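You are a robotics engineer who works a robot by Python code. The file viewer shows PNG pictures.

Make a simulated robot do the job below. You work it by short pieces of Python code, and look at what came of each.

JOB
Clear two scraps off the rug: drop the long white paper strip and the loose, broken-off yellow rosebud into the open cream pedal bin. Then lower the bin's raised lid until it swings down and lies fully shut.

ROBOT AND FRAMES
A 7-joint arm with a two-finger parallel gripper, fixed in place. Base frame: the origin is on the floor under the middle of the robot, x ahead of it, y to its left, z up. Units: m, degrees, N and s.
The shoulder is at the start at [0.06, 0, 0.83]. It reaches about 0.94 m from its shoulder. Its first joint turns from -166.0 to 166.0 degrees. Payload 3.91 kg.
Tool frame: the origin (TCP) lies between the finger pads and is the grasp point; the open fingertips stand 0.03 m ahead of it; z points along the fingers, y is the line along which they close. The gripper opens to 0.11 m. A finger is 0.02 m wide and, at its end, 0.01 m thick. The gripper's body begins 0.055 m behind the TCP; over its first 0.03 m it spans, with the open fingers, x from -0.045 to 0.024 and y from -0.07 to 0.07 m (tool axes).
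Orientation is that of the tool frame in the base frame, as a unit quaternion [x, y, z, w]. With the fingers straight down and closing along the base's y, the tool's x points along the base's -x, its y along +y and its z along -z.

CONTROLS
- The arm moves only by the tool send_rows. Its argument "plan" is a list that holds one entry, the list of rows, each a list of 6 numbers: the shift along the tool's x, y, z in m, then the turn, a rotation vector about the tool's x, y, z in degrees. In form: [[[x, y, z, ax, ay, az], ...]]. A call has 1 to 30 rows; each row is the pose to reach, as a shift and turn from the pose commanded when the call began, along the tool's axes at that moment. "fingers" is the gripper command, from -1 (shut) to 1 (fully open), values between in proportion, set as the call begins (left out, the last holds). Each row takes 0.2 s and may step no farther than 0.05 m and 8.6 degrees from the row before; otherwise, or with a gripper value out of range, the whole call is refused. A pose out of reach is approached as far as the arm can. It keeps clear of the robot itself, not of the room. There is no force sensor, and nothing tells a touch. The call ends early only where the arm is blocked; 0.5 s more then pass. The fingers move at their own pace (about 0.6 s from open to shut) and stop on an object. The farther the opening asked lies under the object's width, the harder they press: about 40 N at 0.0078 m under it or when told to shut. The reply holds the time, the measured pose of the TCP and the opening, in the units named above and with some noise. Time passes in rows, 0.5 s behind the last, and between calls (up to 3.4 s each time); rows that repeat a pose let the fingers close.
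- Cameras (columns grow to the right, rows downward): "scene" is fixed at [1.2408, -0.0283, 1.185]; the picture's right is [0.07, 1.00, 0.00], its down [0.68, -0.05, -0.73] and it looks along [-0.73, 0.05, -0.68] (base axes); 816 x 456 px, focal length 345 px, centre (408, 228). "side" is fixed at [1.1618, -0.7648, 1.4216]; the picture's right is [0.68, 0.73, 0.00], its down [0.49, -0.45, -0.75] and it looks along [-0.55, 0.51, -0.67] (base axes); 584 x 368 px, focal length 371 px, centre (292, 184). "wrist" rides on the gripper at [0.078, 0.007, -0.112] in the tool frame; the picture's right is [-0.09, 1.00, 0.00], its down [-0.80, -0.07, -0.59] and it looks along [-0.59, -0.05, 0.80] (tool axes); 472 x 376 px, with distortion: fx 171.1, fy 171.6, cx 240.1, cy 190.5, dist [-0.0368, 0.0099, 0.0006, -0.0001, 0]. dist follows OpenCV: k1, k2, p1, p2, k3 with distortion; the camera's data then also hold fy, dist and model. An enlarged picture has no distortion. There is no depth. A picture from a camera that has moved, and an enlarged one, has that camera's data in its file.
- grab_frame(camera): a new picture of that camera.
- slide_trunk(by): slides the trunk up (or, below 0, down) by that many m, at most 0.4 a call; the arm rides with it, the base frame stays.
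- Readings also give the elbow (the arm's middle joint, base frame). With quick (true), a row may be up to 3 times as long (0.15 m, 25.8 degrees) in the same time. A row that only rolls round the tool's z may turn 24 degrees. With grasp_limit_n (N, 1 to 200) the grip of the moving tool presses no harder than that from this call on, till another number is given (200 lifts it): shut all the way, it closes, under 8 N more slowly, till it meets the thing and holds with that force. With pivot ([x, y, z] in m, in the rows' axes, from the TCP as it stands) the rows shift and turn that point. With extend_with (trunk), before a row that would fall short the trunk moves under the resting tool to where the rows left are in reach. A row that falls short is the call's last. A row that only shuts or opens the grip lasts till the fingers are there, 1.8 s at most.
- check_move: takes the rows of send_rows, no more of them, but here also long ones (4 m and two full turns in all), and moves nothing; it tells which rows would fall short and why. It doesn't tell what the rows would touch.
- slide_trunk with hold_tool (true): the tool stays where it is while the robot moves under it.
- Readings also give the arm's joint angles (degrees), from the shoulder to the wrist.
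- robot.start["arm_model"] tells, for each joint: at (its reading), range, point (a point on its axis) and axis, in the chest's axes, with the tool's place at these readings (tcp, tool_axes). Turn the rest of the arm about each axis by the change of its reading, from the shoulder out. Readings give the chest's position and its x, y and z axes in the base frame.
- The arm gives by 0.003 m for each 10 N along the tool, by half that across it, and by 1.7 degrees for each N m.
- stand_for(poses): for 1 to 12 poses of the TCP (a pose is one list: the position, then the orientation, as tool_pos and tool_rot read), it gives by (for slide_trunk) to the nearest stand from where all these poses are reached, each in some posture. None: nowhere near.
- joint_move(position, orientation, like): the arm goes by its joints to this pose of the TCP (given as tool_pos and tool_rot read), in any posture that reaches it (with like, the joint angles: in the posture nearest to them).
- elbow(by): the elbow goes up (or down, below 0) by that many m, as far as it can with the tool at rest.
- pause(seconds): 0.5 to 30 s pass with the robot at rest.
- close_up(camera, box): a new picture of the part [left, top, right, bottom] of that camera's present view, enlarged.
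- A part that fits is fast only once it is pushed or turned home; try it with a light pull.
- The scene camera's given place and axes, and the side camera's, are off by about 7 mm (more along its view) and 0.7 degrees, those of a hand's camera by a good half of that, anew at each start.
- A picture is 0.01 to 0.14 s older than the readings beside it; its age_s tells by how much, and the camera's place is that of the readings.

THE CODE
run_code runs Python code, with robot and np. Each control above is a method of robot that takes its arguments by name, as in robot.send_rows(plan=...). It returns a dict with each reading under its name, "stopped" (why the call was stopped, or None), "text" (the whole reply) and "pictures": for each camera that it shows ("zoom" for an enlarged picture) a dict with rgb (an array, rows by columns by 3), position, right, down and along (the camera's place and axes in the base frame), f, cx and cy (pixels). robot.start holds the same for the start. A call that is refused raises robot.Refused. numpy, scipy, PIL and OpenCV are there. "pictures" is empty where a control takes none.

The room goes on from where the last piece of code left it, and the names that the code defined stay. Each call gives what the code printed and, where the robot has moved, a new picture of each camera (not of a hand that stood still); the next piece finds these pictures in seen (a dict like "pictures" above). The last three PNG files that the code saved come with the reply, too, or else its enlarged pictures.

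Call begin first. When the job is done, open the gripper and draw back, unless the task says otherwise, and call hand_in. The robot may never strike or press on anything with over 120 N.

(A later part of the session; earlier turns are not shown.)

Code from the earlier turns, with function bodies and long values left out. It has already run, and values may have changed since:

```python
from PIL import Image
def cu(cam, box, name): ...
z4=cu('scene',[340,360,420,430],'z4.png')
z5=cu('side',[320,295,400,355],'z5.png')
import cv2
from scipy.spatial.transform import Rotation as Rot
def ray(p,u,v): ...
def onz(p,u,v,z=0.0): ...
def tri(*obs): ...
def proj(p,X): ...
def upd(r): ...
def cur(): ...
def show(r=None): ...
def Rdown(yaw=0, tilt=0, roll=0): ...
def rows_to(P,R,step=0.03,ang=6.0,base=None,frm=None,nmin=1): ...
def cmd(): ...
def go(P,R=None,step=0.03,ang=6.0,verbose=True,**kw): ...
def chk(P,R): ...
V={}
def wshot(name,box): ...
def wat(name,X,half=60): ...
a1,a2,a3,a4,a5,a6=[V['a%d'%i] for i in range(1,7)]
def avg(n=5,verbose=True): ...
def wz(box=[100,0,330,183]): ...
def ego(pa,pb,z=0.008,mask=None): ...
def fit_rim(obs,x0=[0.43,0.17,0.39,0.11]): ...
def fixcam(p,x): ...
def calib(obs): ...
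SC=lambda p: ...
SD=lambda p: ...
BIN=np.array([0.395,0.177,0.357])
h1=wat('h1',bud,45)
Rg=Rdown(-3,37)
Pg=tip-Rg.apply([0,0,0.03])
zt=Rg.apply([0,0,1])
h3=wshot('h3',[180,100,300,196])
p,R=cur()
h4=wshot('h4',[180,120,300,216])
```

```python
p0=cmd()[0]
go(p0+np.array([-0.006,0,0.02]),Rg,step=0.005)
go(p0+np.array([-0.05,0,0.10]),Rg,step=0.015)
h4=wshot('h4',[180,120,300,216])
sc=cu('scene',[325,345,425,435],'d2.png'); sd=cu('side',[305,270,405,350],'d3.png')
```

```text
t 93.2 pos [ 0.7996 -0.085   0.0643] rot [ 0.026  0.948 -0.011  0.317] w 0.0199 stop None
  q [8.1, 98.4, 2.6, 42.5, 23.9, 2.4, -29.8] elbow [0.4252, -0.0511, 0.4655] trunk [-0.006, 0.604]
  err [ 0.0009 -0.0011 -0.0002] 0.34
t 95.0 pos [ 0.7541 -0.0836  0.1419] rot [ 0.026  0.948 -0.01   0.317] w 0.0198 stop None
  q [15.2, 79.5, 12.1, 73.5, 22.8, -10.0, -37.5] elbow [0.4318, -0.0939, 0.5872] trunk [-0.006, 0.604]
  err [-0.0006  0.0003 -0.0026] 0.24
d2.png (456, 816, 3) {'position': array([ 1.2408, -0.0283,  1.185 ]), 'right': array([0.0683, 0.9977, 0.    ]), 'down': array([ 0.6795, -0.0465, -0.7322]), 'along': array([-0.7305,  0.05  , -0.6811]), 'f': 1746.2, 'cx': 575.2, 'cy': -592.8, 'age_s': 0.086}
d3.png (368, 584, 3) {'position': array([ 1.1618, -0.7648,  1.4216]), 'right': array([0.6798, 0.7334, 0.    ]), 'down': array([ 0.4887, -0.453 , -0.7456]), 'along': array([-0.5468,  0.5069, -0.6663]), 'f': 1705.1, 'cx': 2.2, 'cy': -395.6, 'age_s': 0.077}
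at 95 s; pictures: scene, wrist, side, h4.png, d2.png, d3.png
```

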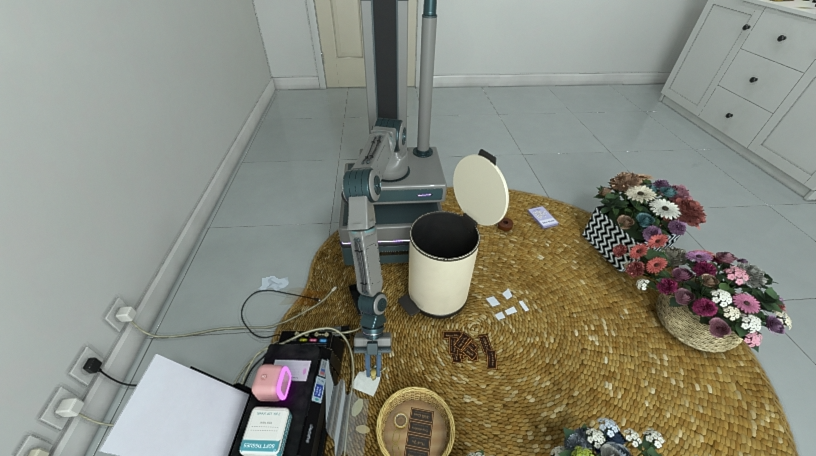

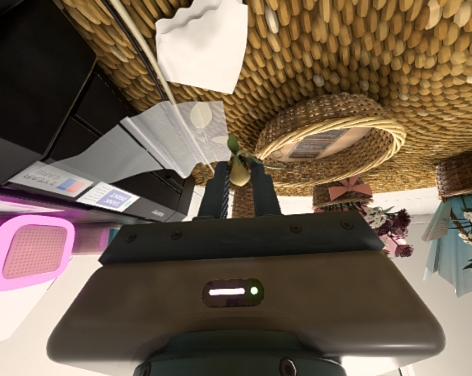

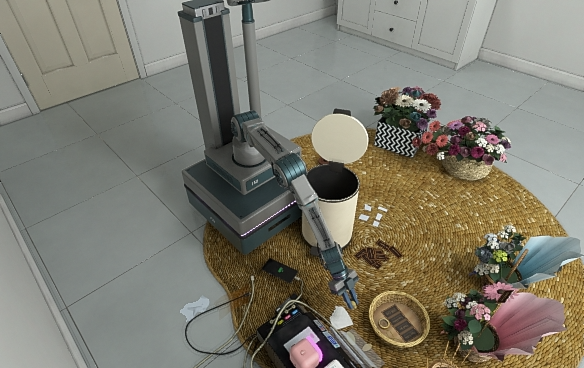

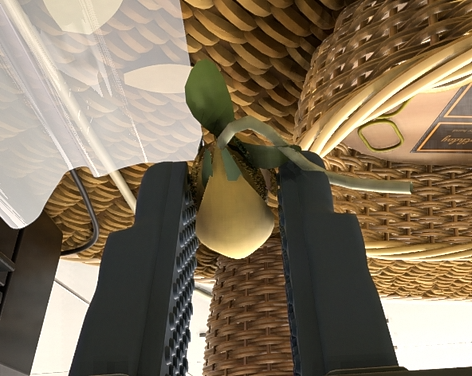

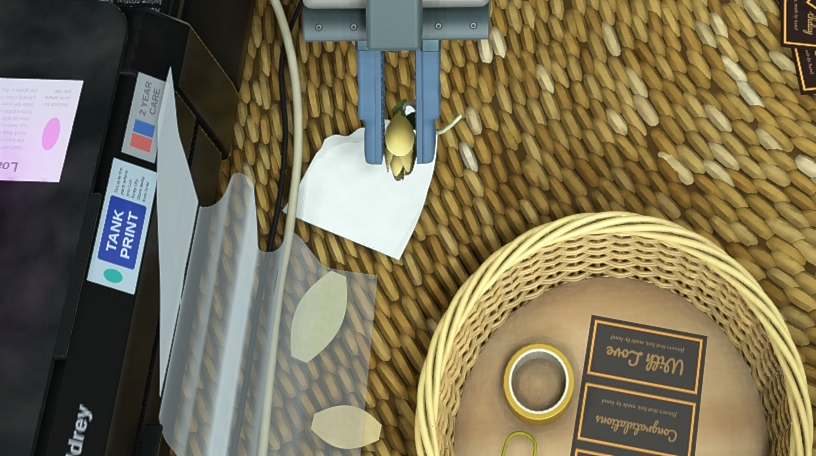

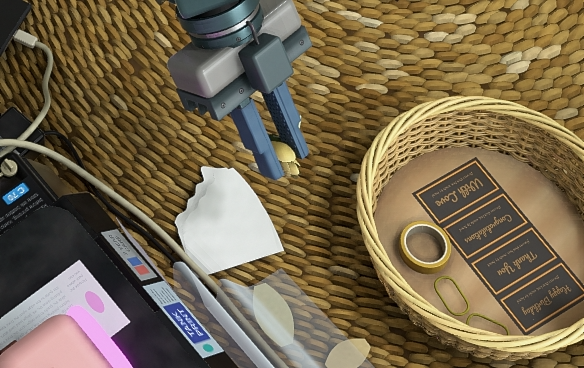

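```python
go([0.68,-0.085,0.28],Rdown(-6,10),step=0.02,ang=4)
go([0.55,-0.06,0.48],Rdown(-25,-5),step=0.02,ang=4)
Rb=Rdown(-58,-28)
go([0.46,0.06,0.48],Rb,step=0.02,ang=4)
go([0.402,0.166,0.46],Rb,step=0.02,ang=4)
sc=cu('scene',[380,160,510,280],'d2.png')
```

```text
t 97.7 pos [ 0.6827 -0.0859  0.278 ] rot [ 0.052  0.995 -0.006  0.089] w 0.0188 stop None
  q [-2.7, 59.4, -16.5, 83.0, 27.3, 31.1, -21.2] elbow [0.4077, 0.0047, 0.7123] trunk [0.002, 0.612]
  err [ 0.0027 -0.0009 -0.002 ] 0.28
t 100.6 pos [ 0.5529 -0.0601  0.4807] rot [ 0.216  0.975  0.009 -0.043] w 0.0185 stop None
  q [-15.6, 32.4, -31.3, 99.9, 20.2, 58.5, 1.0] elbow [0.291, 0.0448, 0.8577] trunk [0.002, 0.612]
  err [ 0.0029 -0.0001  0.0007] 0.07
t 103.2 pos [0.462  0.0623 0.4783] rot [ 0.469  0.85   0.115 -0.211] w 0.0185 stop None
  q [-22.5, 27.2, -30.6, 113.4, 37.5, 68.0, 28.0] elbow [0.2549, 0.0578, 0.8763] trunk [0.002, 0.612]
  err [ 0.002   0.0023 -0.0017] 0.35
t 104.9 pos [0.4039 0.1663 0.458 ] rot [ 0.469  0.85   0.115 -0.211] w 0.0184 stop None
  q [-33.4, 22.5, -24.7, 123.7, 42.8, 56.6, 36.3] elbow [0.2182, 0.0824, 0.8923] trunk [0.002, 0.612]
  err [ 0.0019  0.0003 -0.002 ] 0.35
d2.png (456, 816, 3) {'position': array([ 1.2408, -0.0283,  1.185 ]), 'right': array([0.0683, 0.9977, 0.    ]), 'down': array([ 0.6795, -0.0465, -0.7322]), 'along': array([-0.7305,  0.05  , -0.6811]), 'f': 1309.6, 'cx': 267.4, 'cy': 258.4, 'age_s': 0.069}
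at 105 s; pictures: scene, wrist, side, d2.png
```

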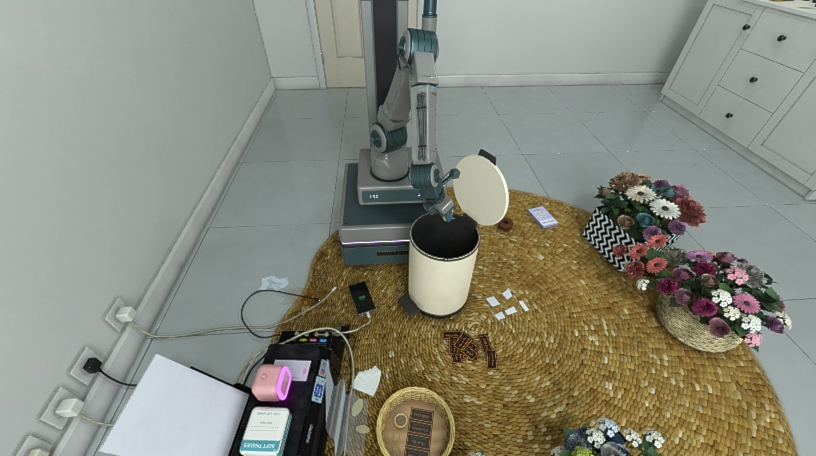

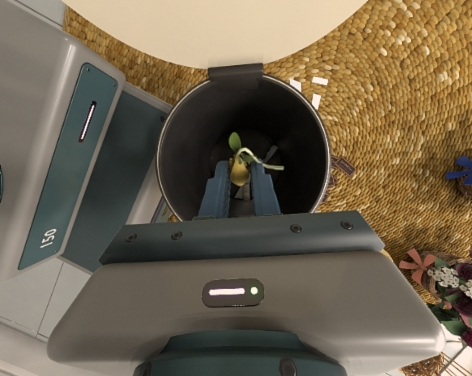

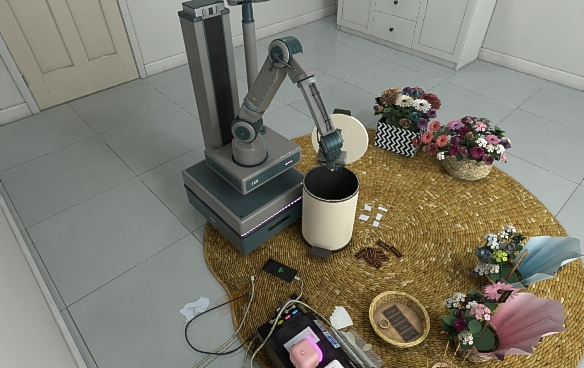

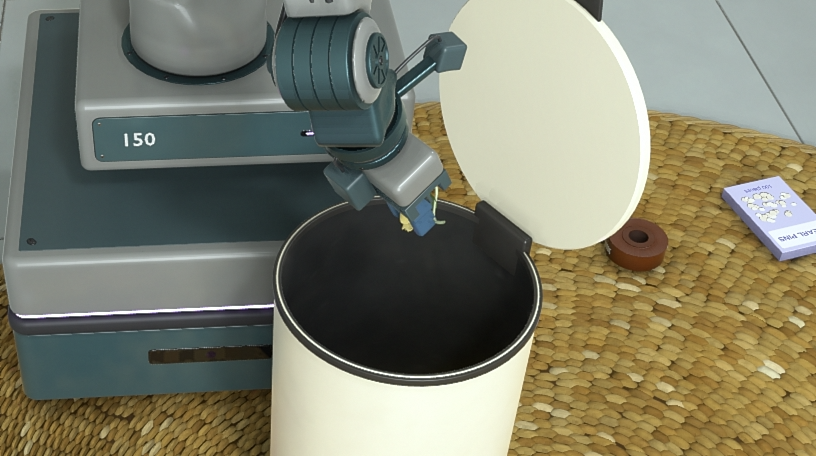

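```python
go([0.400,0.168,0.36],Rdown(-58,-22),step=0.015,ang=3)
r=upd(robot.send_rows(plan=[[[0,0,0,0,0,0]]*4],fingers=1)); show()
upd(robot.pause(seconds=1.0))
p=wat('g1',[0.395,0.177,0.05],70)
im=(255*(p['rgb']/255.)**0.55).astype(np.uint8); Image.fromarray(im).save('g2.png')
sc=cu('scene',[380,160,510,280],'d2.png')
```

```text
t 106.8 pos [0.4005 0.1671 0.3583] rot [ 0.476  0.859  0.092 -0.167] w 0.0184 stop None
  q [-33.0, 33.9, -20.9, 126.9, 53.1, 41.9, 25.8] elbow [0.2702, 0.119, 0.844] trunk [0.002, 0.612]
  err [ 0.0005 -0.0009 -0.0017] 0.06
t 108.3 pos [0.4003 0.1671 0.3583] rot [ 0.476  0.859  0.093 -0.166] w 0.1095 stop None
  q [-32.9, 33.8, -20.9, 127.0, 53.1, 41.9, 25.8] elbow [0.2702, 0.119, 0.844] trunk [0.002, 0.612]
d2.png (456, 816, 3) {'position': array([ 1.2408, -0.0283,  1.185 ]), 'right': array([0.0683, 0.9977, 0.    ]), 'down': array([ 0.6795, -0.0465, -0.7322]), 'along': array([-0.7305,  0.05  , -0.6811]), 'f': 1309.6, 'cx': 267.4, 'cy': 258.4, 'age_s': 0.121}
at 109 s; pictures: scene, wrist, side, g1.png, g2.png, d2.png
```

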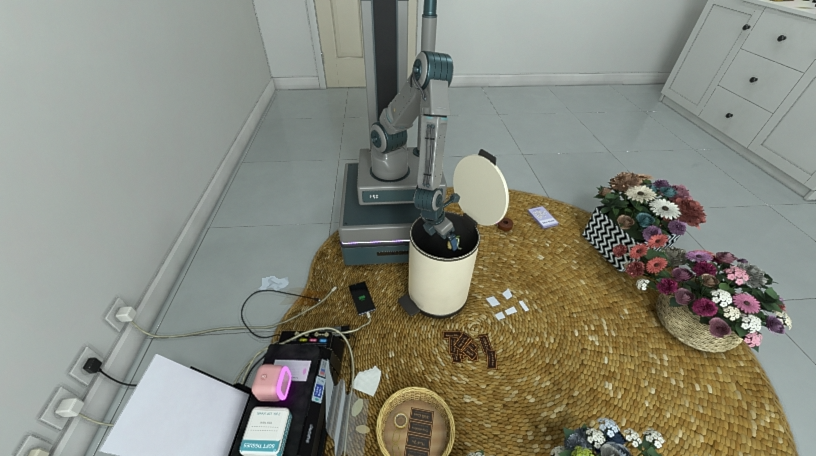

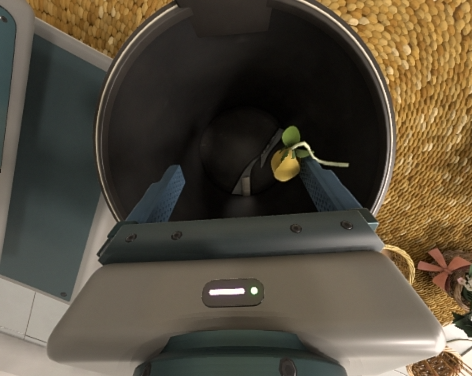

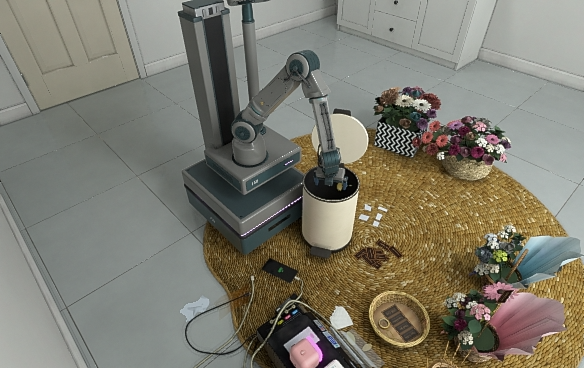

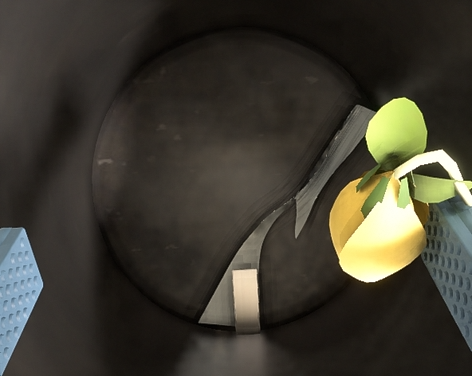

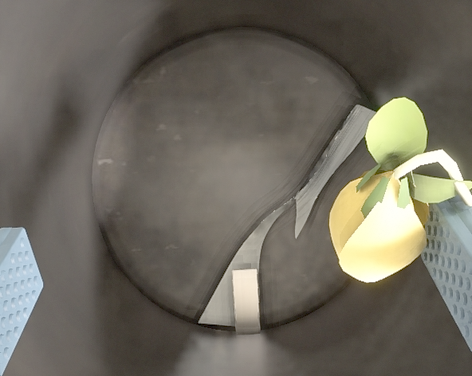

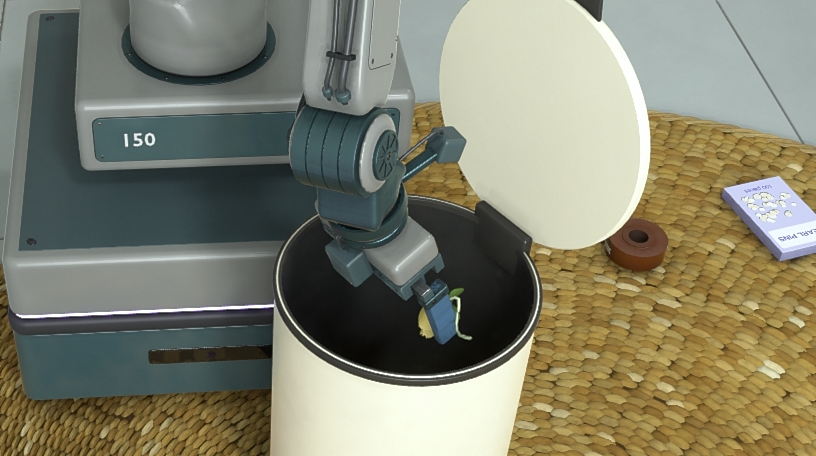

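```python
wshot('g1',[262,115,362,195])
sc=cu('scene',[430,220,475,260],'d2.png'); sd=cu('side',[315,160,365,200],'d3.png')
```

```text
d2.png (456, 816, 3) {'position': array([ 1.2408, -0.0283,  1.185 ]), 'right': array([0.0683, 0.9977, 0.    ]), 'down': array([ 0.6795, -0.0465, -0.7322]), 'along': array([-0.7305,  0.05  , -0.6811]), 'f': 3928.9, 'cx': -99.3, 'cy': 91.2, 'age_s': 0.121}
d3.png (368, 584, 3) {'position': array([ 1.1618, -0.7648,  1.4216]), 'right': array([0.6798, 0.7334, 0.    ]), 'down': array([ 0.4887, -0.453 , -0.7456]), 'along': array([-0.5468,  0.5069, -0.6663]), 'f': 3410.1, 'cx': -149.6, 'cy': 220.8, 'age_s': 0.112}
at 109 s; pictures: g1.png, d2.png, d3.png
```

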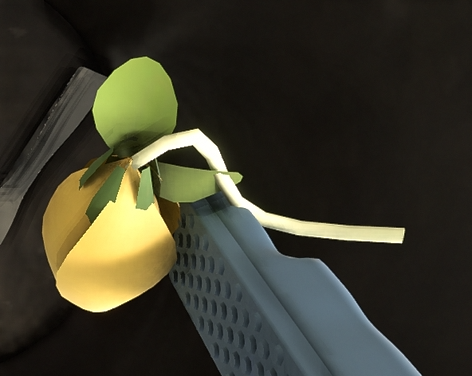

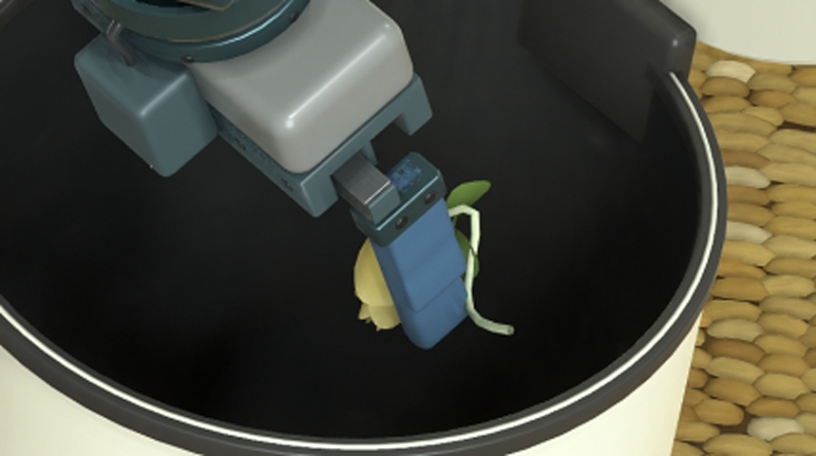

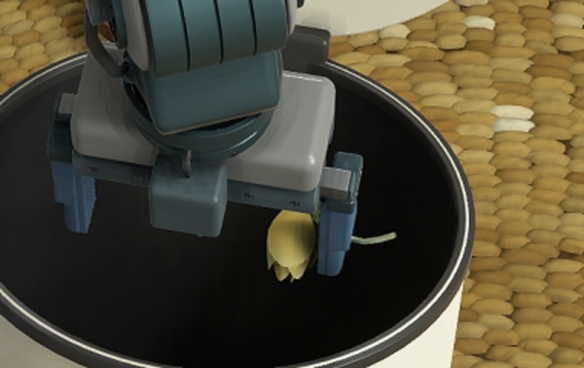

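```python
r=upd(robot.send_rows(plan=[[[0,0,0,0,0,0]]*2],fingers=0.3)); show()
go([0.400,0.168,0.35],Rdown(-30,-10),step=0.01,ang=3)
go([0.397,0.165,0.35],Rdown(10,0),step=0.01,ang=4)
wshot('g1',[150,60,362,229])
sc=cu('scene',[380,160,510,280],'d2.png')
```

```text
t 112.8 pos [0.4005 0.1676 0.3579] rot [ 0.476  0.859  0.093 -0.166] w 0.0728 stop None
  q [-32.9, 33.9, -20.8, 126.9, 53.2, 41.8, 25.7] elbow [0.2702, 0.119, 0.844] trunk [0.002, 0.612]
t 115.8 pos [0.4006 0.1686 0.3472] rot [ 0.258  0.962  0.02  -0.082] w 0.0759 stop None
  q [-41.1, 34.5, -22.1, 125.7, 37.4, 34.0, 18.5] elbow [0.2561, 0.1498, 0.8446] trunk [0.002, 0.612]
  err [ 0.0006  0.0006 -0.0028] 0.38
t 118.7 pos [0.3975 0.1655 0.3472] rot [-0.089  0.996  0.    -0.002] w 0.0731 stop None
  q [-40.1, 31.3, -16.0, 130.1, 23.1, 21.4, -5.7] elbow [0.2415, 0.138, 0.8575] trunk [0.002, 0.612]
  err [ 0.0005  0.0005 -0.0028] 0.31
d2.png (456, 816, 3) {'position': array([ 1.2408, -0.0283,  1.185 ]), 'right': array([0.0683, 0.9977, 0.    ]), 'down': array([ 0.6795, -0.0465, -0.7322]), 'along': array([-0.7305,  0.05  , -0.6811]), 'f': 1309.6, 'cx': 267.4, 'cy': 258.4, 'age_s': 0.089}
at 119 s; pictures: scene, wrist, side, g1.png, d2.png
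```

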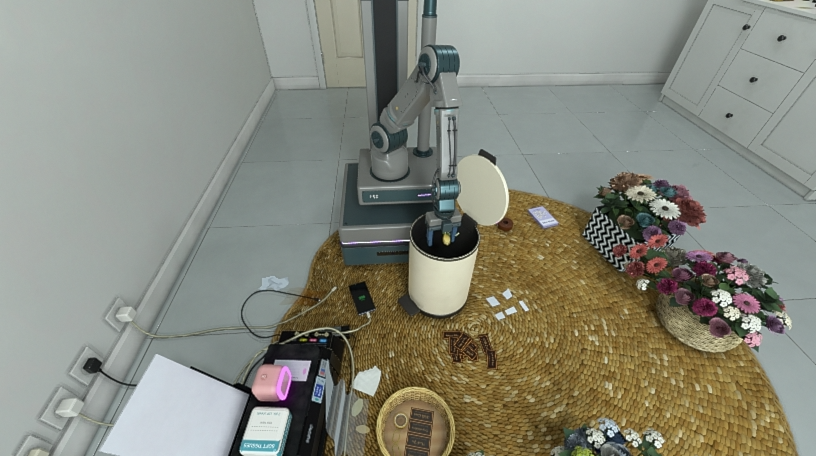

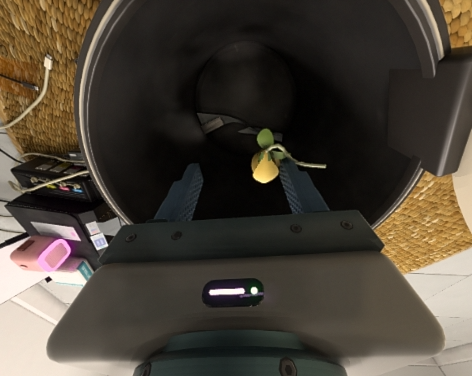

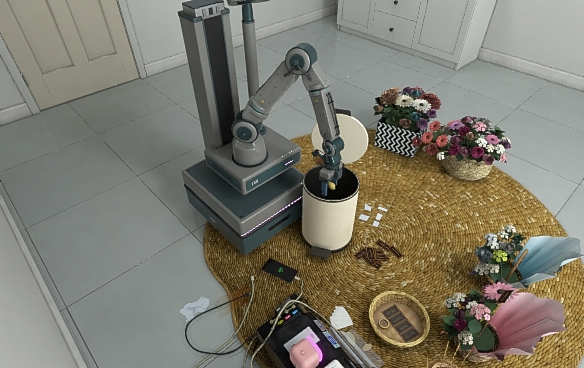

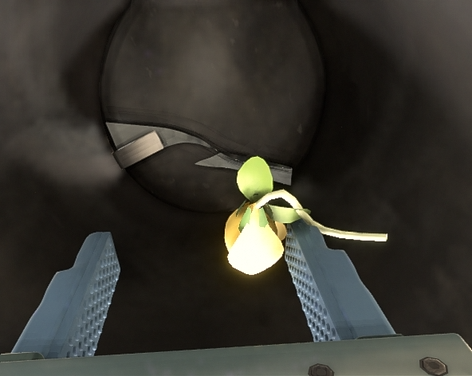

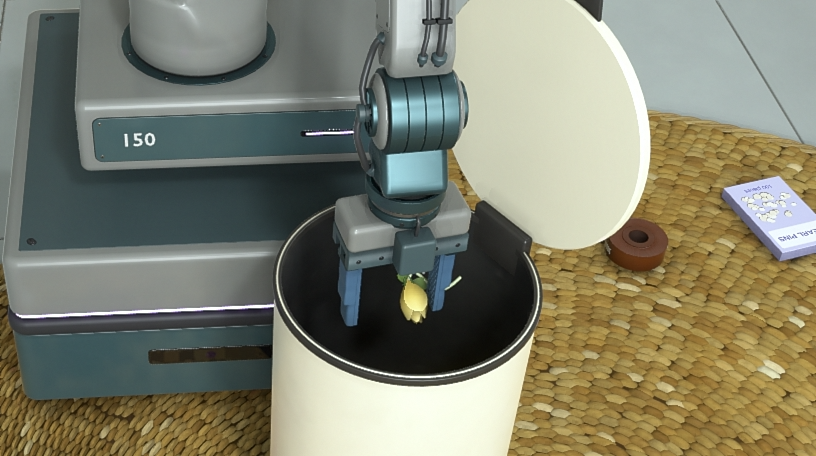

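```python
wshot('g1',[245,122,330,190])
sc=cu('scene',[430,222,470,252],'d2.png'); sd=cu('side',[312,170,352,200],'d3.png')
```

```text
d2.png (456, 816, 3) {'position': array([ 1.2408, -0.0283,  1.185 ]), 'right': array([0.0683, 0.9977, 0.    ]), 'down': array([ 0.6795, -0.0465, -0.7322]), 'along': array([-0.7305,  0.05  , -0.6811]), 'f': 5238.5, 'cx': -230.4, 'cy': 91.2, 'age_s': 0.089}
d3.png (368, 584, 3) {'position': array([ 1.1618, -0.7648,  1.4216]), 'right': array([0.6798, 0.7334, 0.    ]), 'down': array([ 0.4887, -0.453 , -0.7456]), 'along': array([-0.5468,  0.5069, -0.6663]), 'f': 4546.8, 'cx': -198.7, 'cy': 171.7, 'age_s': 0.08}
at 119 s; pictures: g1.png, d2.png, d3.png
```

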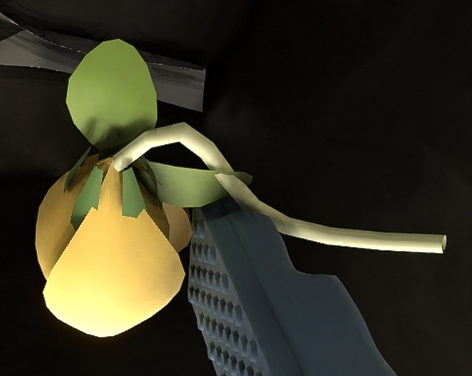

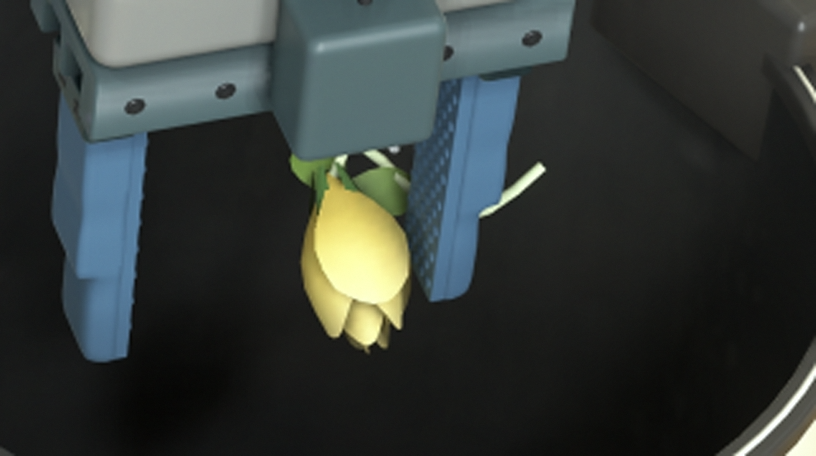

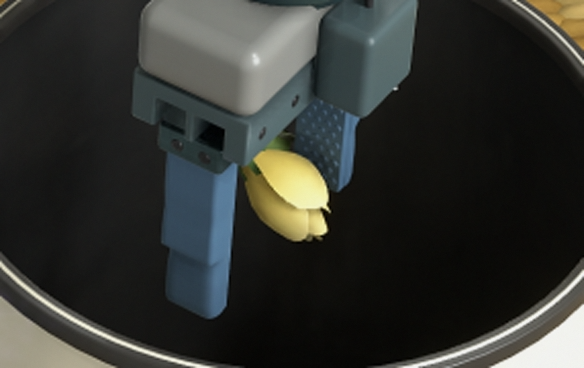

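```python
g1=V['g1']; p,R=cur()
for nm,a,b in [('stem end',(444,244),(543,168)),('bud',(115,255),(356,262)),('bend',(183,132),(365,150))]:
    X,e=tri((g1,*a),(SC(sc),*b)); print(nm,X,e,R.inv().apply(X-p))
go([0.400,0.168,0.35],Rdown(-30,-10),step=0.01,ang=5)
go([0.400,0.168,0.34],Rdown(-58,-15),step=0.01,ang=4)
g3=wshot('g3',[200,60,420,235])
sc=cu('scene',[405,195,495,270],'d2.png'); sd=cu('side',[295,150,370,210],'d3.png')
```

```text
stem end [0.3768 0.2306 0.3406] [0.0006, 0.0006] [0.0088 0.0678 0.0067]
bud [0.3906 0.1869 0.3257] [0.0018, 0.0018] [0.0029 0.0223 0.0216]
bend [0.3653 0.191  0.3373] [0.0009, 0.0009] [0.0272 0.0308 0.01  ]
t 120.9 pos [0.4011 0.1692 0.3484] rot [ 0.259  0.962  0.019 -0.083] w 0.0714 stop None
  q [-41.5, 34.7, -22.5, 125.5, 37.4, 34.3, 18.6] elbow [0.2554, 0.152, 0.8441] trunk [0.002, 0.612]
  err [ 0.0011  0.0012 -0.0016] 0.45
t 122.9 pos [0.4017 0.1668 0.3377] rot [ 0.481  0.867  0.063 -0.112] w 0.0714 stop None
  q [-37.0, 35.7, -21.4, 127.8, 53.5, 34.0, 27.9] elbow [0.2683, 0.1406, 0.842] trunk [0.002, 0.612]
  err [ 0.0017 -0.0012 -0.0023] 0.25
d2.png (456, 816, 3) {'position': array([ 1.2408, -0.0283,  1.185 ]), 'right': array([0.0683, 0.9977, 0.    ]), 'down': array([ 0.6795, -0.0465, -0.7322]), 'along': array([-0.7305,  0.05  , -0.6811]), 'f': 2095.4, 'cx': 152.6, 'cy': 200.6, 'age_s': 0.075}
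d3.png (368, 584, 3) {'position': array([ 1.1618, -0.7648,  1.4216]), 'right': array([0.6798, 0.7334, 0.    ]), 'down': array([ 0.4887, -0.453 , -0.7456]), 'along': array([-0.5468,  0.5069, -0.6663]), 'f': 2273.4, 'cx': 43.6, 'cy': 208.5, 'age_s': 0.066}
at 123 s; pictures: scene, wrist, side, g3.png, d2.png, d3.png
```

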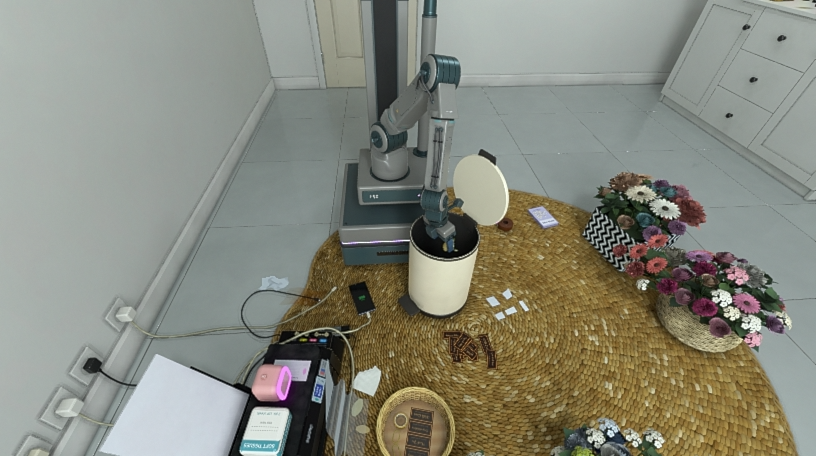

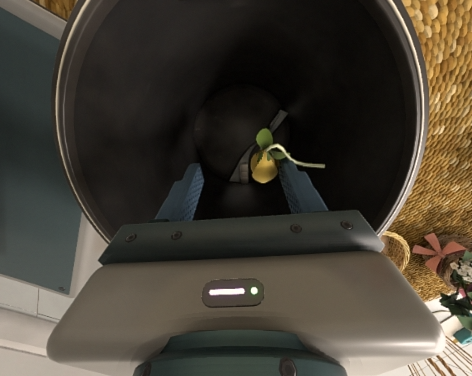

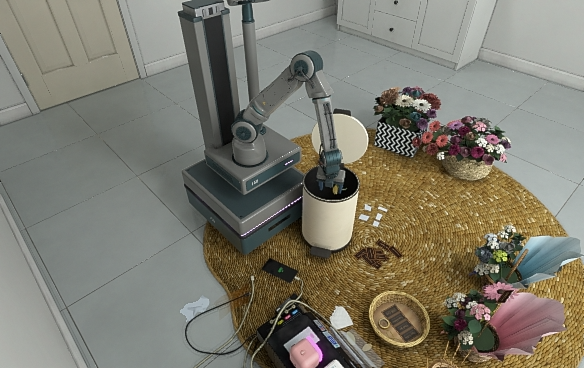

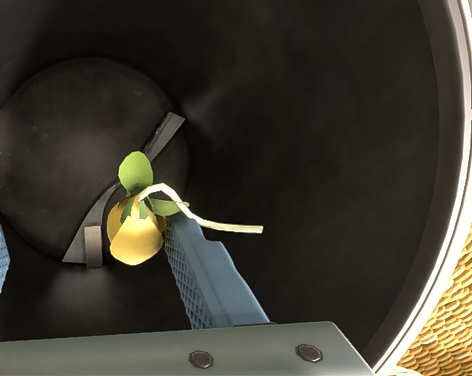

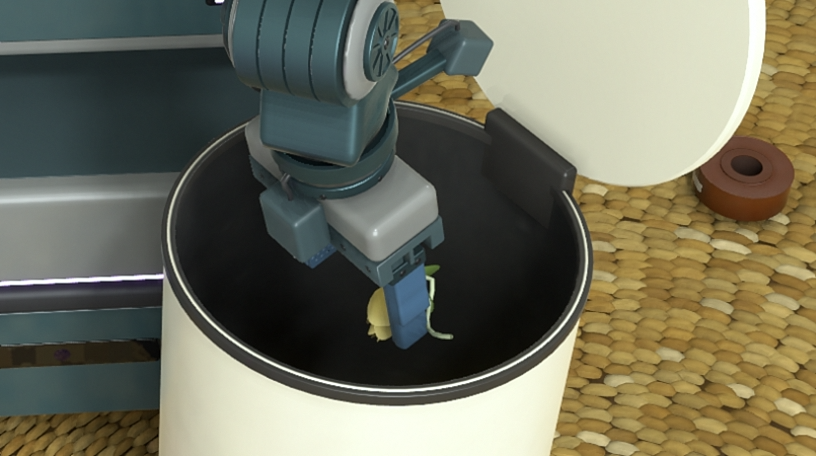

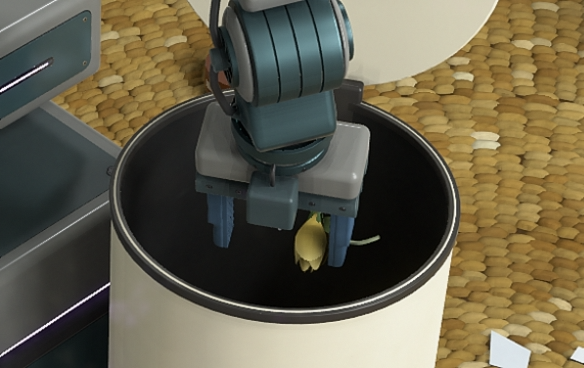

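```python
p,R=cur()
X,e=tri((g3,262,230),(SC(sc),452,338),(SD(sd),379,237)); st=R.inv().apply(X-p); print(X,e,st,'r',np.linalg.norm((X-BIN)[:2]))
print('inner radius',[np.linalg.norm((onz(g3,u,v,0.35)-BIN)[:2]) for u,v in [(447,130),(425,0),(390,300)]],[np.linalg.norm((onz(SD(sd),u,v,0.35)-BIN)[:2]) for u,v in [(447,205),(123,195)]])
ax=np.array([-0.528,0.849,0]); hy=np.array([0.849,0.528,0])
Rl=Rot.from_rotvec(ax*np.radians(-12))*Rdown(-58,-15)
print('toolz',Rl.apply([0,0,1]))
P0=np.array([0.402,0.166,0.335])
go(P0+hy*0.012,Rl,step=0.005,ang=3)
def radial():
    p,R=cur()
    for nm,t in [('stem',st),('tip',[0,0.046,0.03]),('shoulder',[0.01,0.054,0.012]),('base',[0.01,0.056,-0.03])]:
        X=p+R.apply(t); print(nm,round(np.linalg.norm((X-BIN)[:2]),4),round(X[2],3),end=' | ')
    print()
radial()
g3=wshot('g3',[200,60,420,235])
sd=cu('side',[295,150,370,210],'d3.png')
```

```text
[0.4535 0.2124 0.332 ] [0.0004, 0.0008, 0.0005] [0.0094 0.0681 0.0085] r 0.06843733516435291
inner radius [np.float64(0.11454389082181084), np.float64(0.11464685417911463), np.float64(0.10940474687470901)] [np.float64(0.11409123196595565), np.float64(0.11431714575304855)]
toolz [ 0.0334  0.3255 -0.9449]
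t 124.1 pos [0.4144 0.1725 0.3328] rot [ 0.467  0.869  0.15  -0.061] w 0.0714 stop None
  q [-25.2, 33.8, -9.1, 132.3, 74.6, 23.0, 2.5] elbow [0.2797, 0.0953, 0.8483] trunk [0.002, 0.612]
  err [ 0.0022  0.0002 -0.0022] 0.47
stem 0.082 0.341 | tip 0.0654 0.314 | shoulder 0.0688 0.335 | base 0.0636 0.375 | 
d3.png (368, 584, 3) {'position': array([ 1.1618, -0.7648,  1.4216]), 'right': array([0.6798, 0.7334, 0.    ]), 'down': array([ 0.4887, -0.453 , -0.7456]), 'along': array([-0.5468,  0.5069, -0.6663]), 'f': 2273.4, 'cx': 43.6, 'cy': 208.5, 'age_s': 0.062}
at 124 s; pictures: scene, wrist, side, g3.png, d3.png
```

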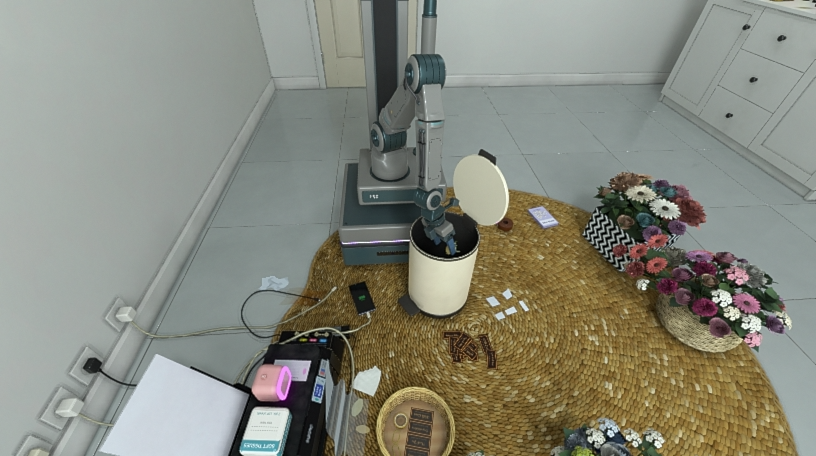

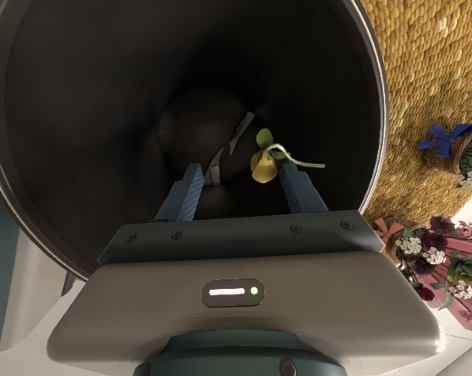

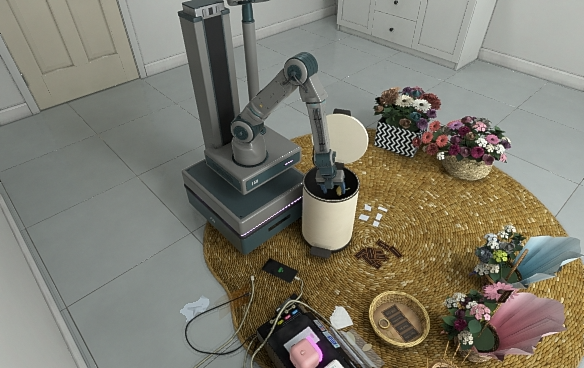

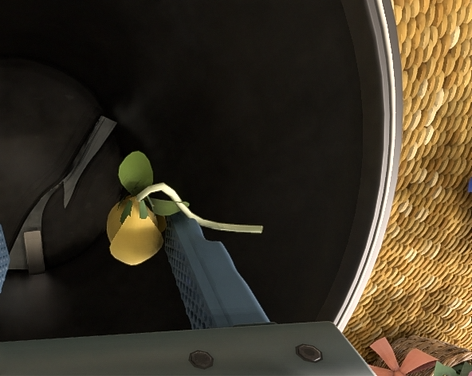

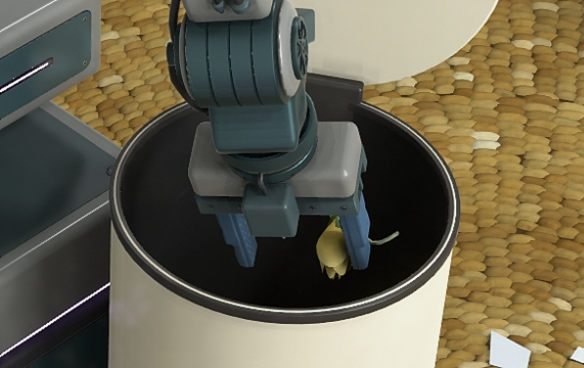

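```python
def budpx():
    p=wz([225,110,345,206]); im=p['rgb']; hsv=cv2.cvtColor(im,cv2.COLOR_RGB2HSV)
    m=(hsv[...,0]>12)&(hsv[...,0]<30)&(hsv[...,1]>90)&(hsv[...,2]>70)
    ys,xs_=np.nonzero(m)
    return (len(ys),round(xs_.mean(),1),round(ys.mean(),1)) if len(ys) else (0,0,0), p
P1=P0+np.array([0,0,-0.015])
go(P1+hy*0.028,Rl,step=0.004,verbose=False); radial()
b0,_=budpx(); print(b0)
for s in np.arange(0.031,0.0505,0.003):
    r=go(P1+hy*s,Rl,verbose=False); radial()
    b,pp=budpx(); print(round(s,3),b)
    if r['stopped'] or b[0]<0.5*b0[0] or abs(b[1]-b0[1])>12 or abs(b[2]-b0[2])>12: break
g3=wshot('g3',[160,60,400,251])
sd=cu('side',[295,150,370,210],'d3.png')
```

```text
stem 0.0979 0.325 | tip 0.0811 0.298 | shoulder 0.0847 0.319 | base 0.0791 0.359 | 
(8249, np.float64(151.1), np.float64(230.2))
stem 0.1003 0.325 | tip 0.0836 0.298 | shoulder 0.087 0.319 | base 0.0818 0.359 | 
0.031 (8486, np.float64(150.9), np.float64(229.9))
stem 0.1037 0.325 | tip 0.0869 0.298 | shoulder 0.0905 0.319 | base 0.0849 0.36 | 
0.034 (8465, np.float64(150.9), np.float64(229.9))
stem 0.1067 0.325 | tip 0.0899 0.298 | shoulder 0.0935 0.319 | base 0.0879 0.359 | 
0.037 (8795, np.float64(150.5), np.float64(229.1))
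stem 0.1095 0.326 | tip 0.0926 0.299 | shoulder 0.0963 0.32 | base 0.0908 0.36 | 
0.04 (8791, np.float64(150.7), np.float64(229.1))
stem 0.1127 0.327 | tip 0.0959 0.3 | shoulder 0.0995 0.321 | base 0.094 0.361 | 
0.043 (8217, np.float64(152.4), np.float64(230.1))
stem 0.1152 0.327 | tip 0.0983 0.3 | shoulder 0.102 0.321 | base 0.0966 0.361 | 
0.046 (8519, np.float64(168.4), np.float64(222.9))
d3.png (368, 584, 3) {'position': array([ 1.1618, -0.7648,  1.4216]), 'right': array([0.6798, 0.7334, 0.    ]), 'down': array([ 0.4887, -0.453 , -0.7456]), 'along': array([-0.5468,  0.5069, -0.6663]), 'f': 2273.4, 'cx': 43.6, 'cy': 208.5, 'age_s': 0.08}
at 129 s; pictures: scene, wrist, side, g3.png, d3.png
```

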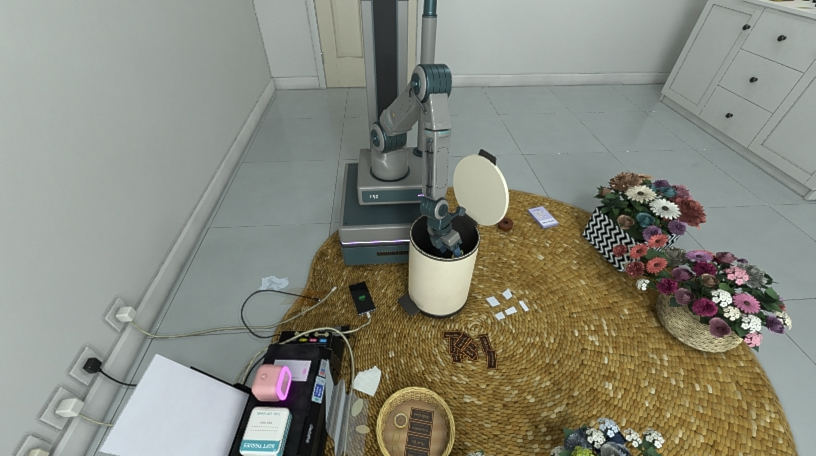

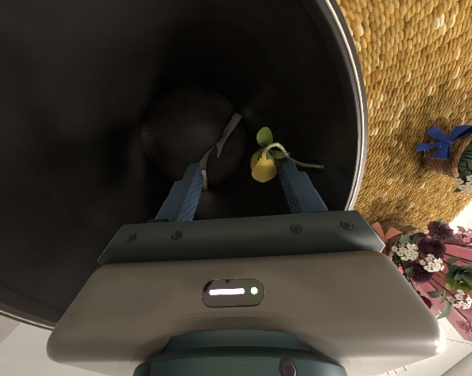

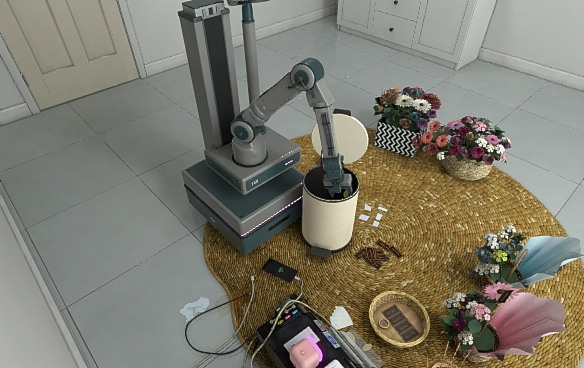

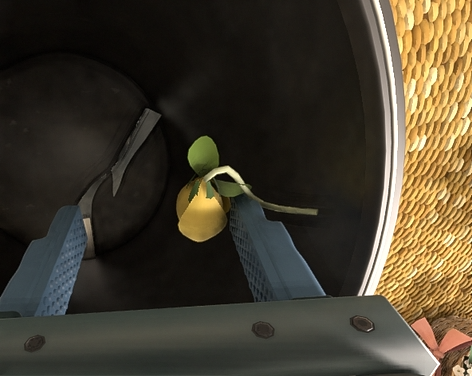

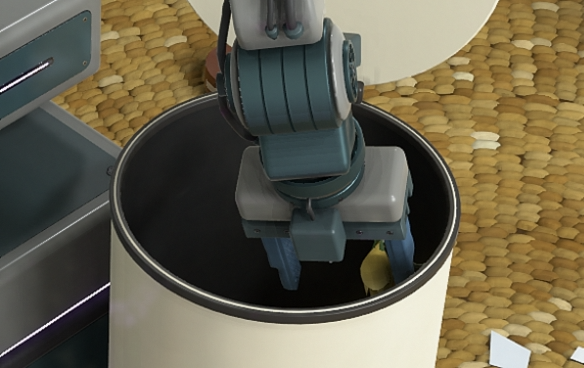

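```python
ims=[]
for s in [0.049,0.052]:
    r=go(P1+hy*s,Rl,verbose=False); radial()
    b,pp=budpx(); print(round(s,3),b); ims.append(pp['rgb'])
    if r['stopped'] or b[0]<0.5*b0[0]: break
Image.fromarray(np.hstack(ims)).save('g4.png')
sd=cu('side',[295,150,370,210],'d3.png')
```

```text
stem 0.1176 0.325 | tip 0.1007 0.298 | shoulder 0.1044 0.319 | base 0.099 0.36 | 
0.049 (7954, np.float64(152.7), np.float64(223.9))
stem 0.1193 0.326 | tip 0.1024 0.299 | shoulder 0.106 0.32 | base 0.1007 0.36 | 
0.052 (8134, np.float64(150.9), np.float64(218.9))
d3.png (368, 584, 3) {'position': array([ 1.1618, -0.7648,  1.4216]), 'right': array([0.6798, 0.7334, 0.    ]), 'down': array([ 0.4887, -0.453 , -0.7456]), 'along': array([-0.5468,  0.5069, -0.6663]), 'f': 2273.4, 'cx': 43.6, 'cy': 208.5, 'age_s': 0.076}
at 130 s; pictures: scene, wrist, side, g4.png, d3.png
```

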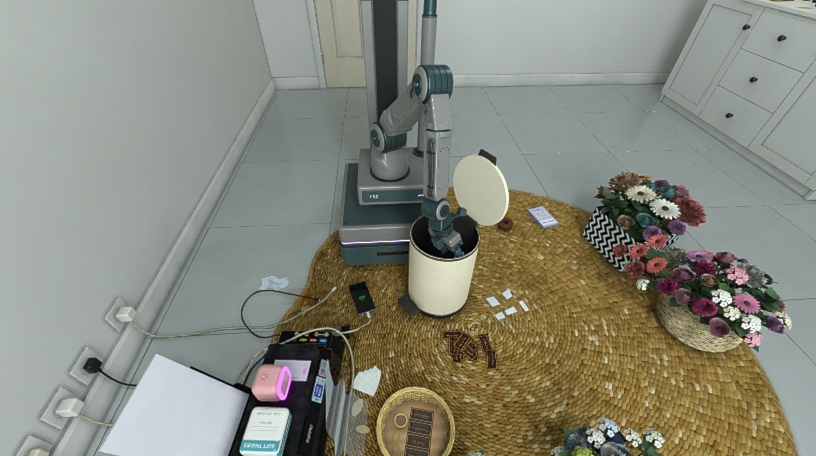

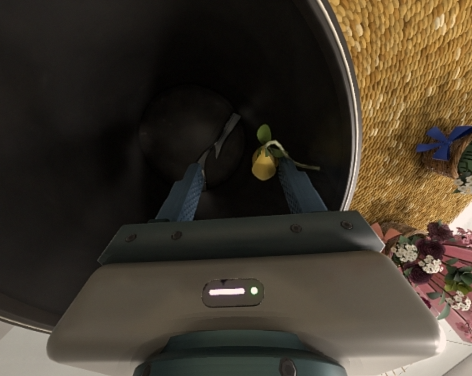

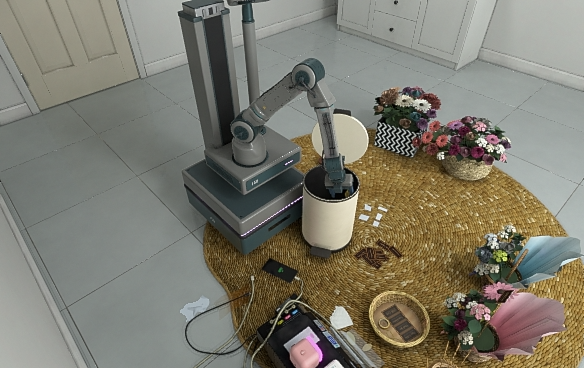

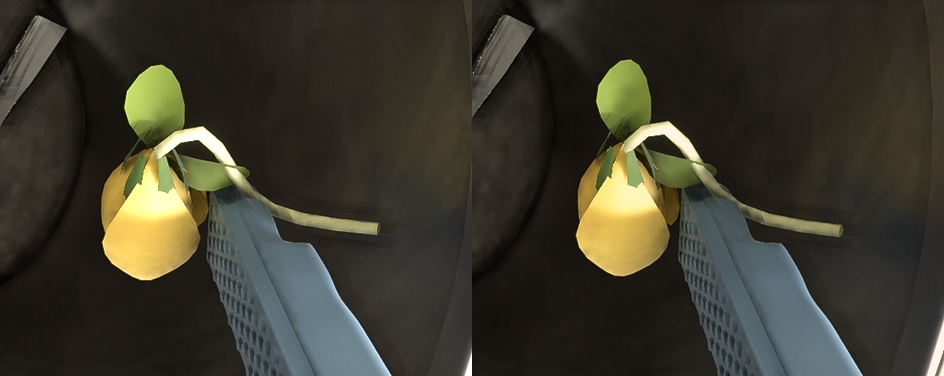

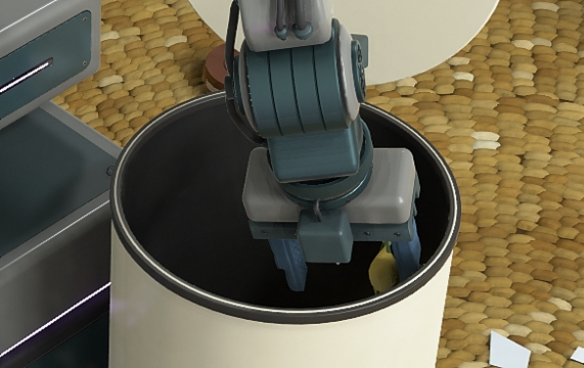

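```python
ims=[]
for k in [1,2,3,4]:
    r=go(P1+hy*0.052+np.array([0,0,0.004*k])-ax*0.003*k,Rl,verbose=False); radial()
    b,pp=budpx(); print(k,b); ims.append(pp['rgb'])
    if r['stopped'] or b[0]<0.5*b0[0]: break
Image.fromarray(np.hstack(ims)).save('g4.png')
sd=cu('side',[295,150,370,210],'d3.png')
```

```text
stem 0.1205 0.33 | tip 0.1037 0.303 | shoulder 0.1073 0.324 | base 0.1021 0.364 | 
1 (7965, np.float64(161.4), np.float64(221.4))
stem 0.119 0.334 | tip 0.1023 0.307 | shoulder 0.1057 0.328 | base 0.1008 0.368 | 
2 (9153, np.float64(202.1), np.float64(239.8))
stem 0.1201 0.337 | tip 0.1036 0.31 | shoulder 0.1069 0.331 | base 0.1023 0.372 | 
3 (10761, np.float64(242.4), np.float64(253.6))
stem 0.1203 0.34 | tip 0.1039 0.313 | shoulder 0.107 0.334 | base 0.1027 0.374 | 
4 (14493, np.float64(297.8), np.float64(260.7))
d3.png (368, 584, 3) {'position': array([ 1.1618, -0.7648,  1.4216]), 'right': array([0.6798, 0.7334, 0.    ]), 'down': array([ 0.4887, -0.453 , -0.7456]), 'along': array([-0.5468,  0.5069, -0.6663]), 'f': 2273.4, 'cx': 43.6, 'cy': 208.5, 'age_s': 0.068}
at 132 s; pictures: scene, wrist, side, g4.png, d3.png
```

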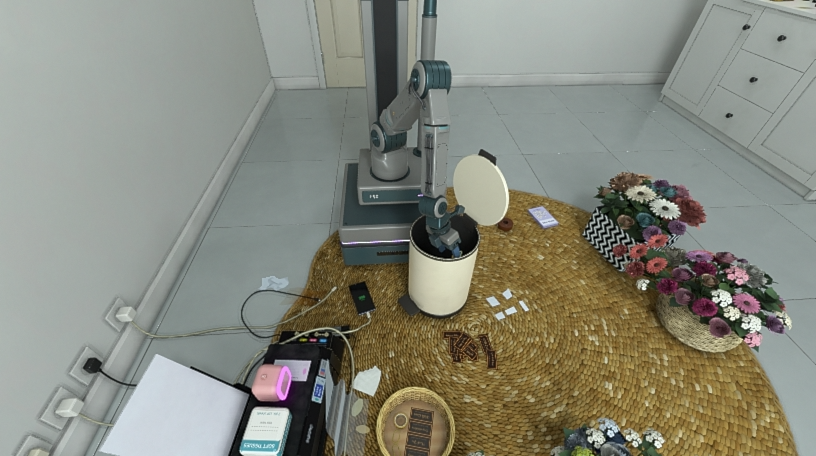

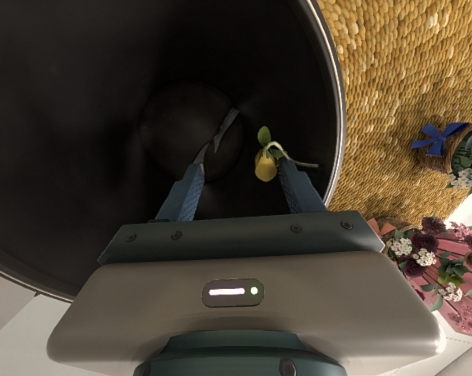

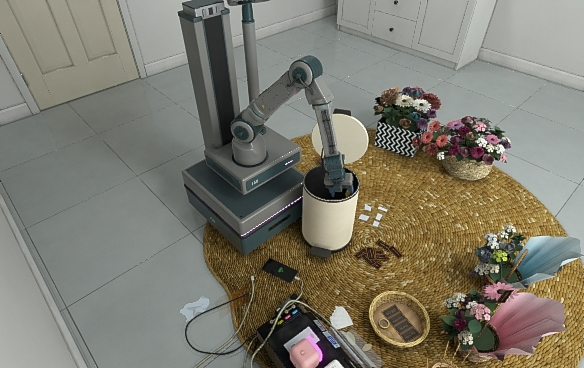

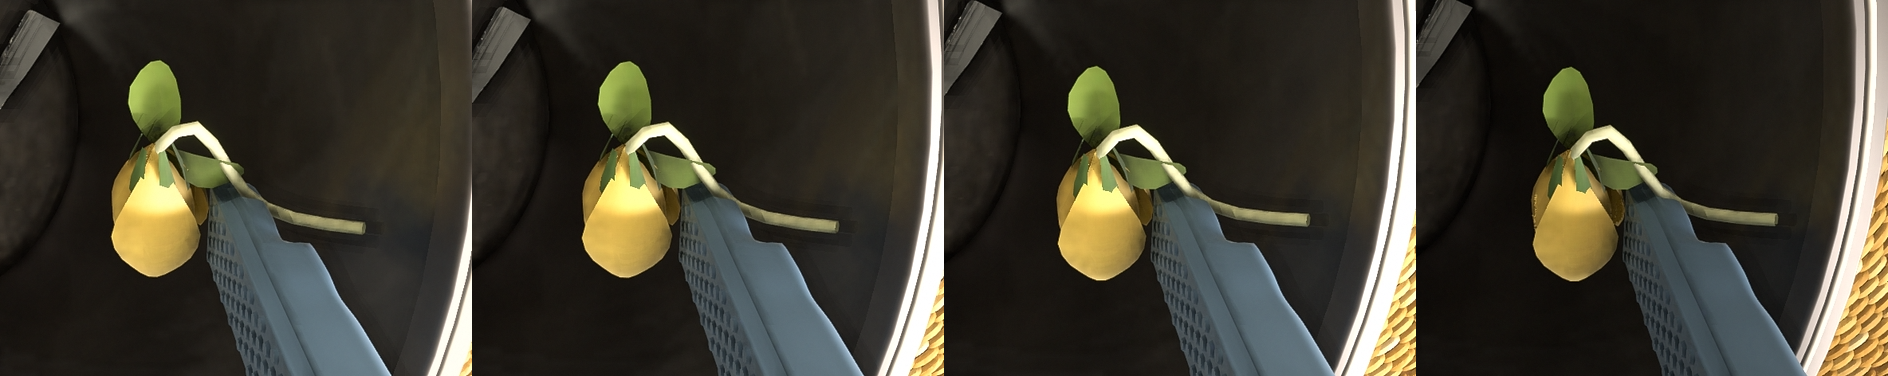

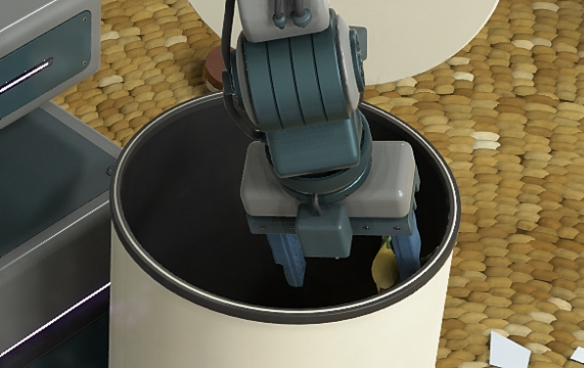

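```python
go(P1+hy*0.02+np.array([0,0,0.016])-ax*0.012,Rl,step=0.005)
go([0.397,0.173,0.36],Rdown(-58,-25),step=0.008,ang=3)
g1=wshot('g1',[245,115,345,195])
sc=cu('scene',[425,220,475,260],'d2.png'); sd=cu('side',[315,165,365,200],'d3.png')
```

```text
t 134.0 pos [0.4264 0.1662 0.3328] rot [ 0.466  0.87   0.15  -0.063] w 0.0715 stop None
  q [-24.5, 34.4, -10.0, 130.5, 71.7, 24.2, 4.4] elbow [0.2849, 0.0963, 0.8455] trunk [0.002, 0.612]
  err [ 0.0011 -0.0002 -0.0032] 0.41
t 135.7 pos [0.3979 0.1718 0.3585] rot [ 0.474  0.854  0.102 -0.188] w 0.0715 stop None
  q [-29.4, 34.2, -17.1, 126.5, 53.0, 42.8, 25.7] elbow [0.279, 0.111, 0.8483] trunk [0.002, 0.612]
  err [ 0.0009 -0.0012 -0.0015] 0.38
d2.png (456, 816, 3) {'position': array([ 1.2408, -0.0283,  1.185 ]), 'right': array([0.0683, 0.9977, 0.    ]), 'down': array([ 0.6795, -0.0465, -0.7322]), 'along': array([-0.7305,  0.05  , -0.6811]), 'f': 3928.9, 'cx': -70.8, 'cy': 91.2, 'age_s': 0.116}
d3.png (368, 584, 3) {'position': array([ 1.1618, -0.7648,  1.4216]), 'right': array([0.6798, 0.7334, 0.    ]), 'down': array([ 0.4887, -0.453 , -0.7456]), 'along': array([-0.5468,  0.5069, -0.6663]), 'f': 3897.3, 'cx': -212.7, 'cy': 199.8, 'age_s': 0.107}
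at 136 s; pictures: scene, wrist, side, g1.png, d2.png, d3.png
```

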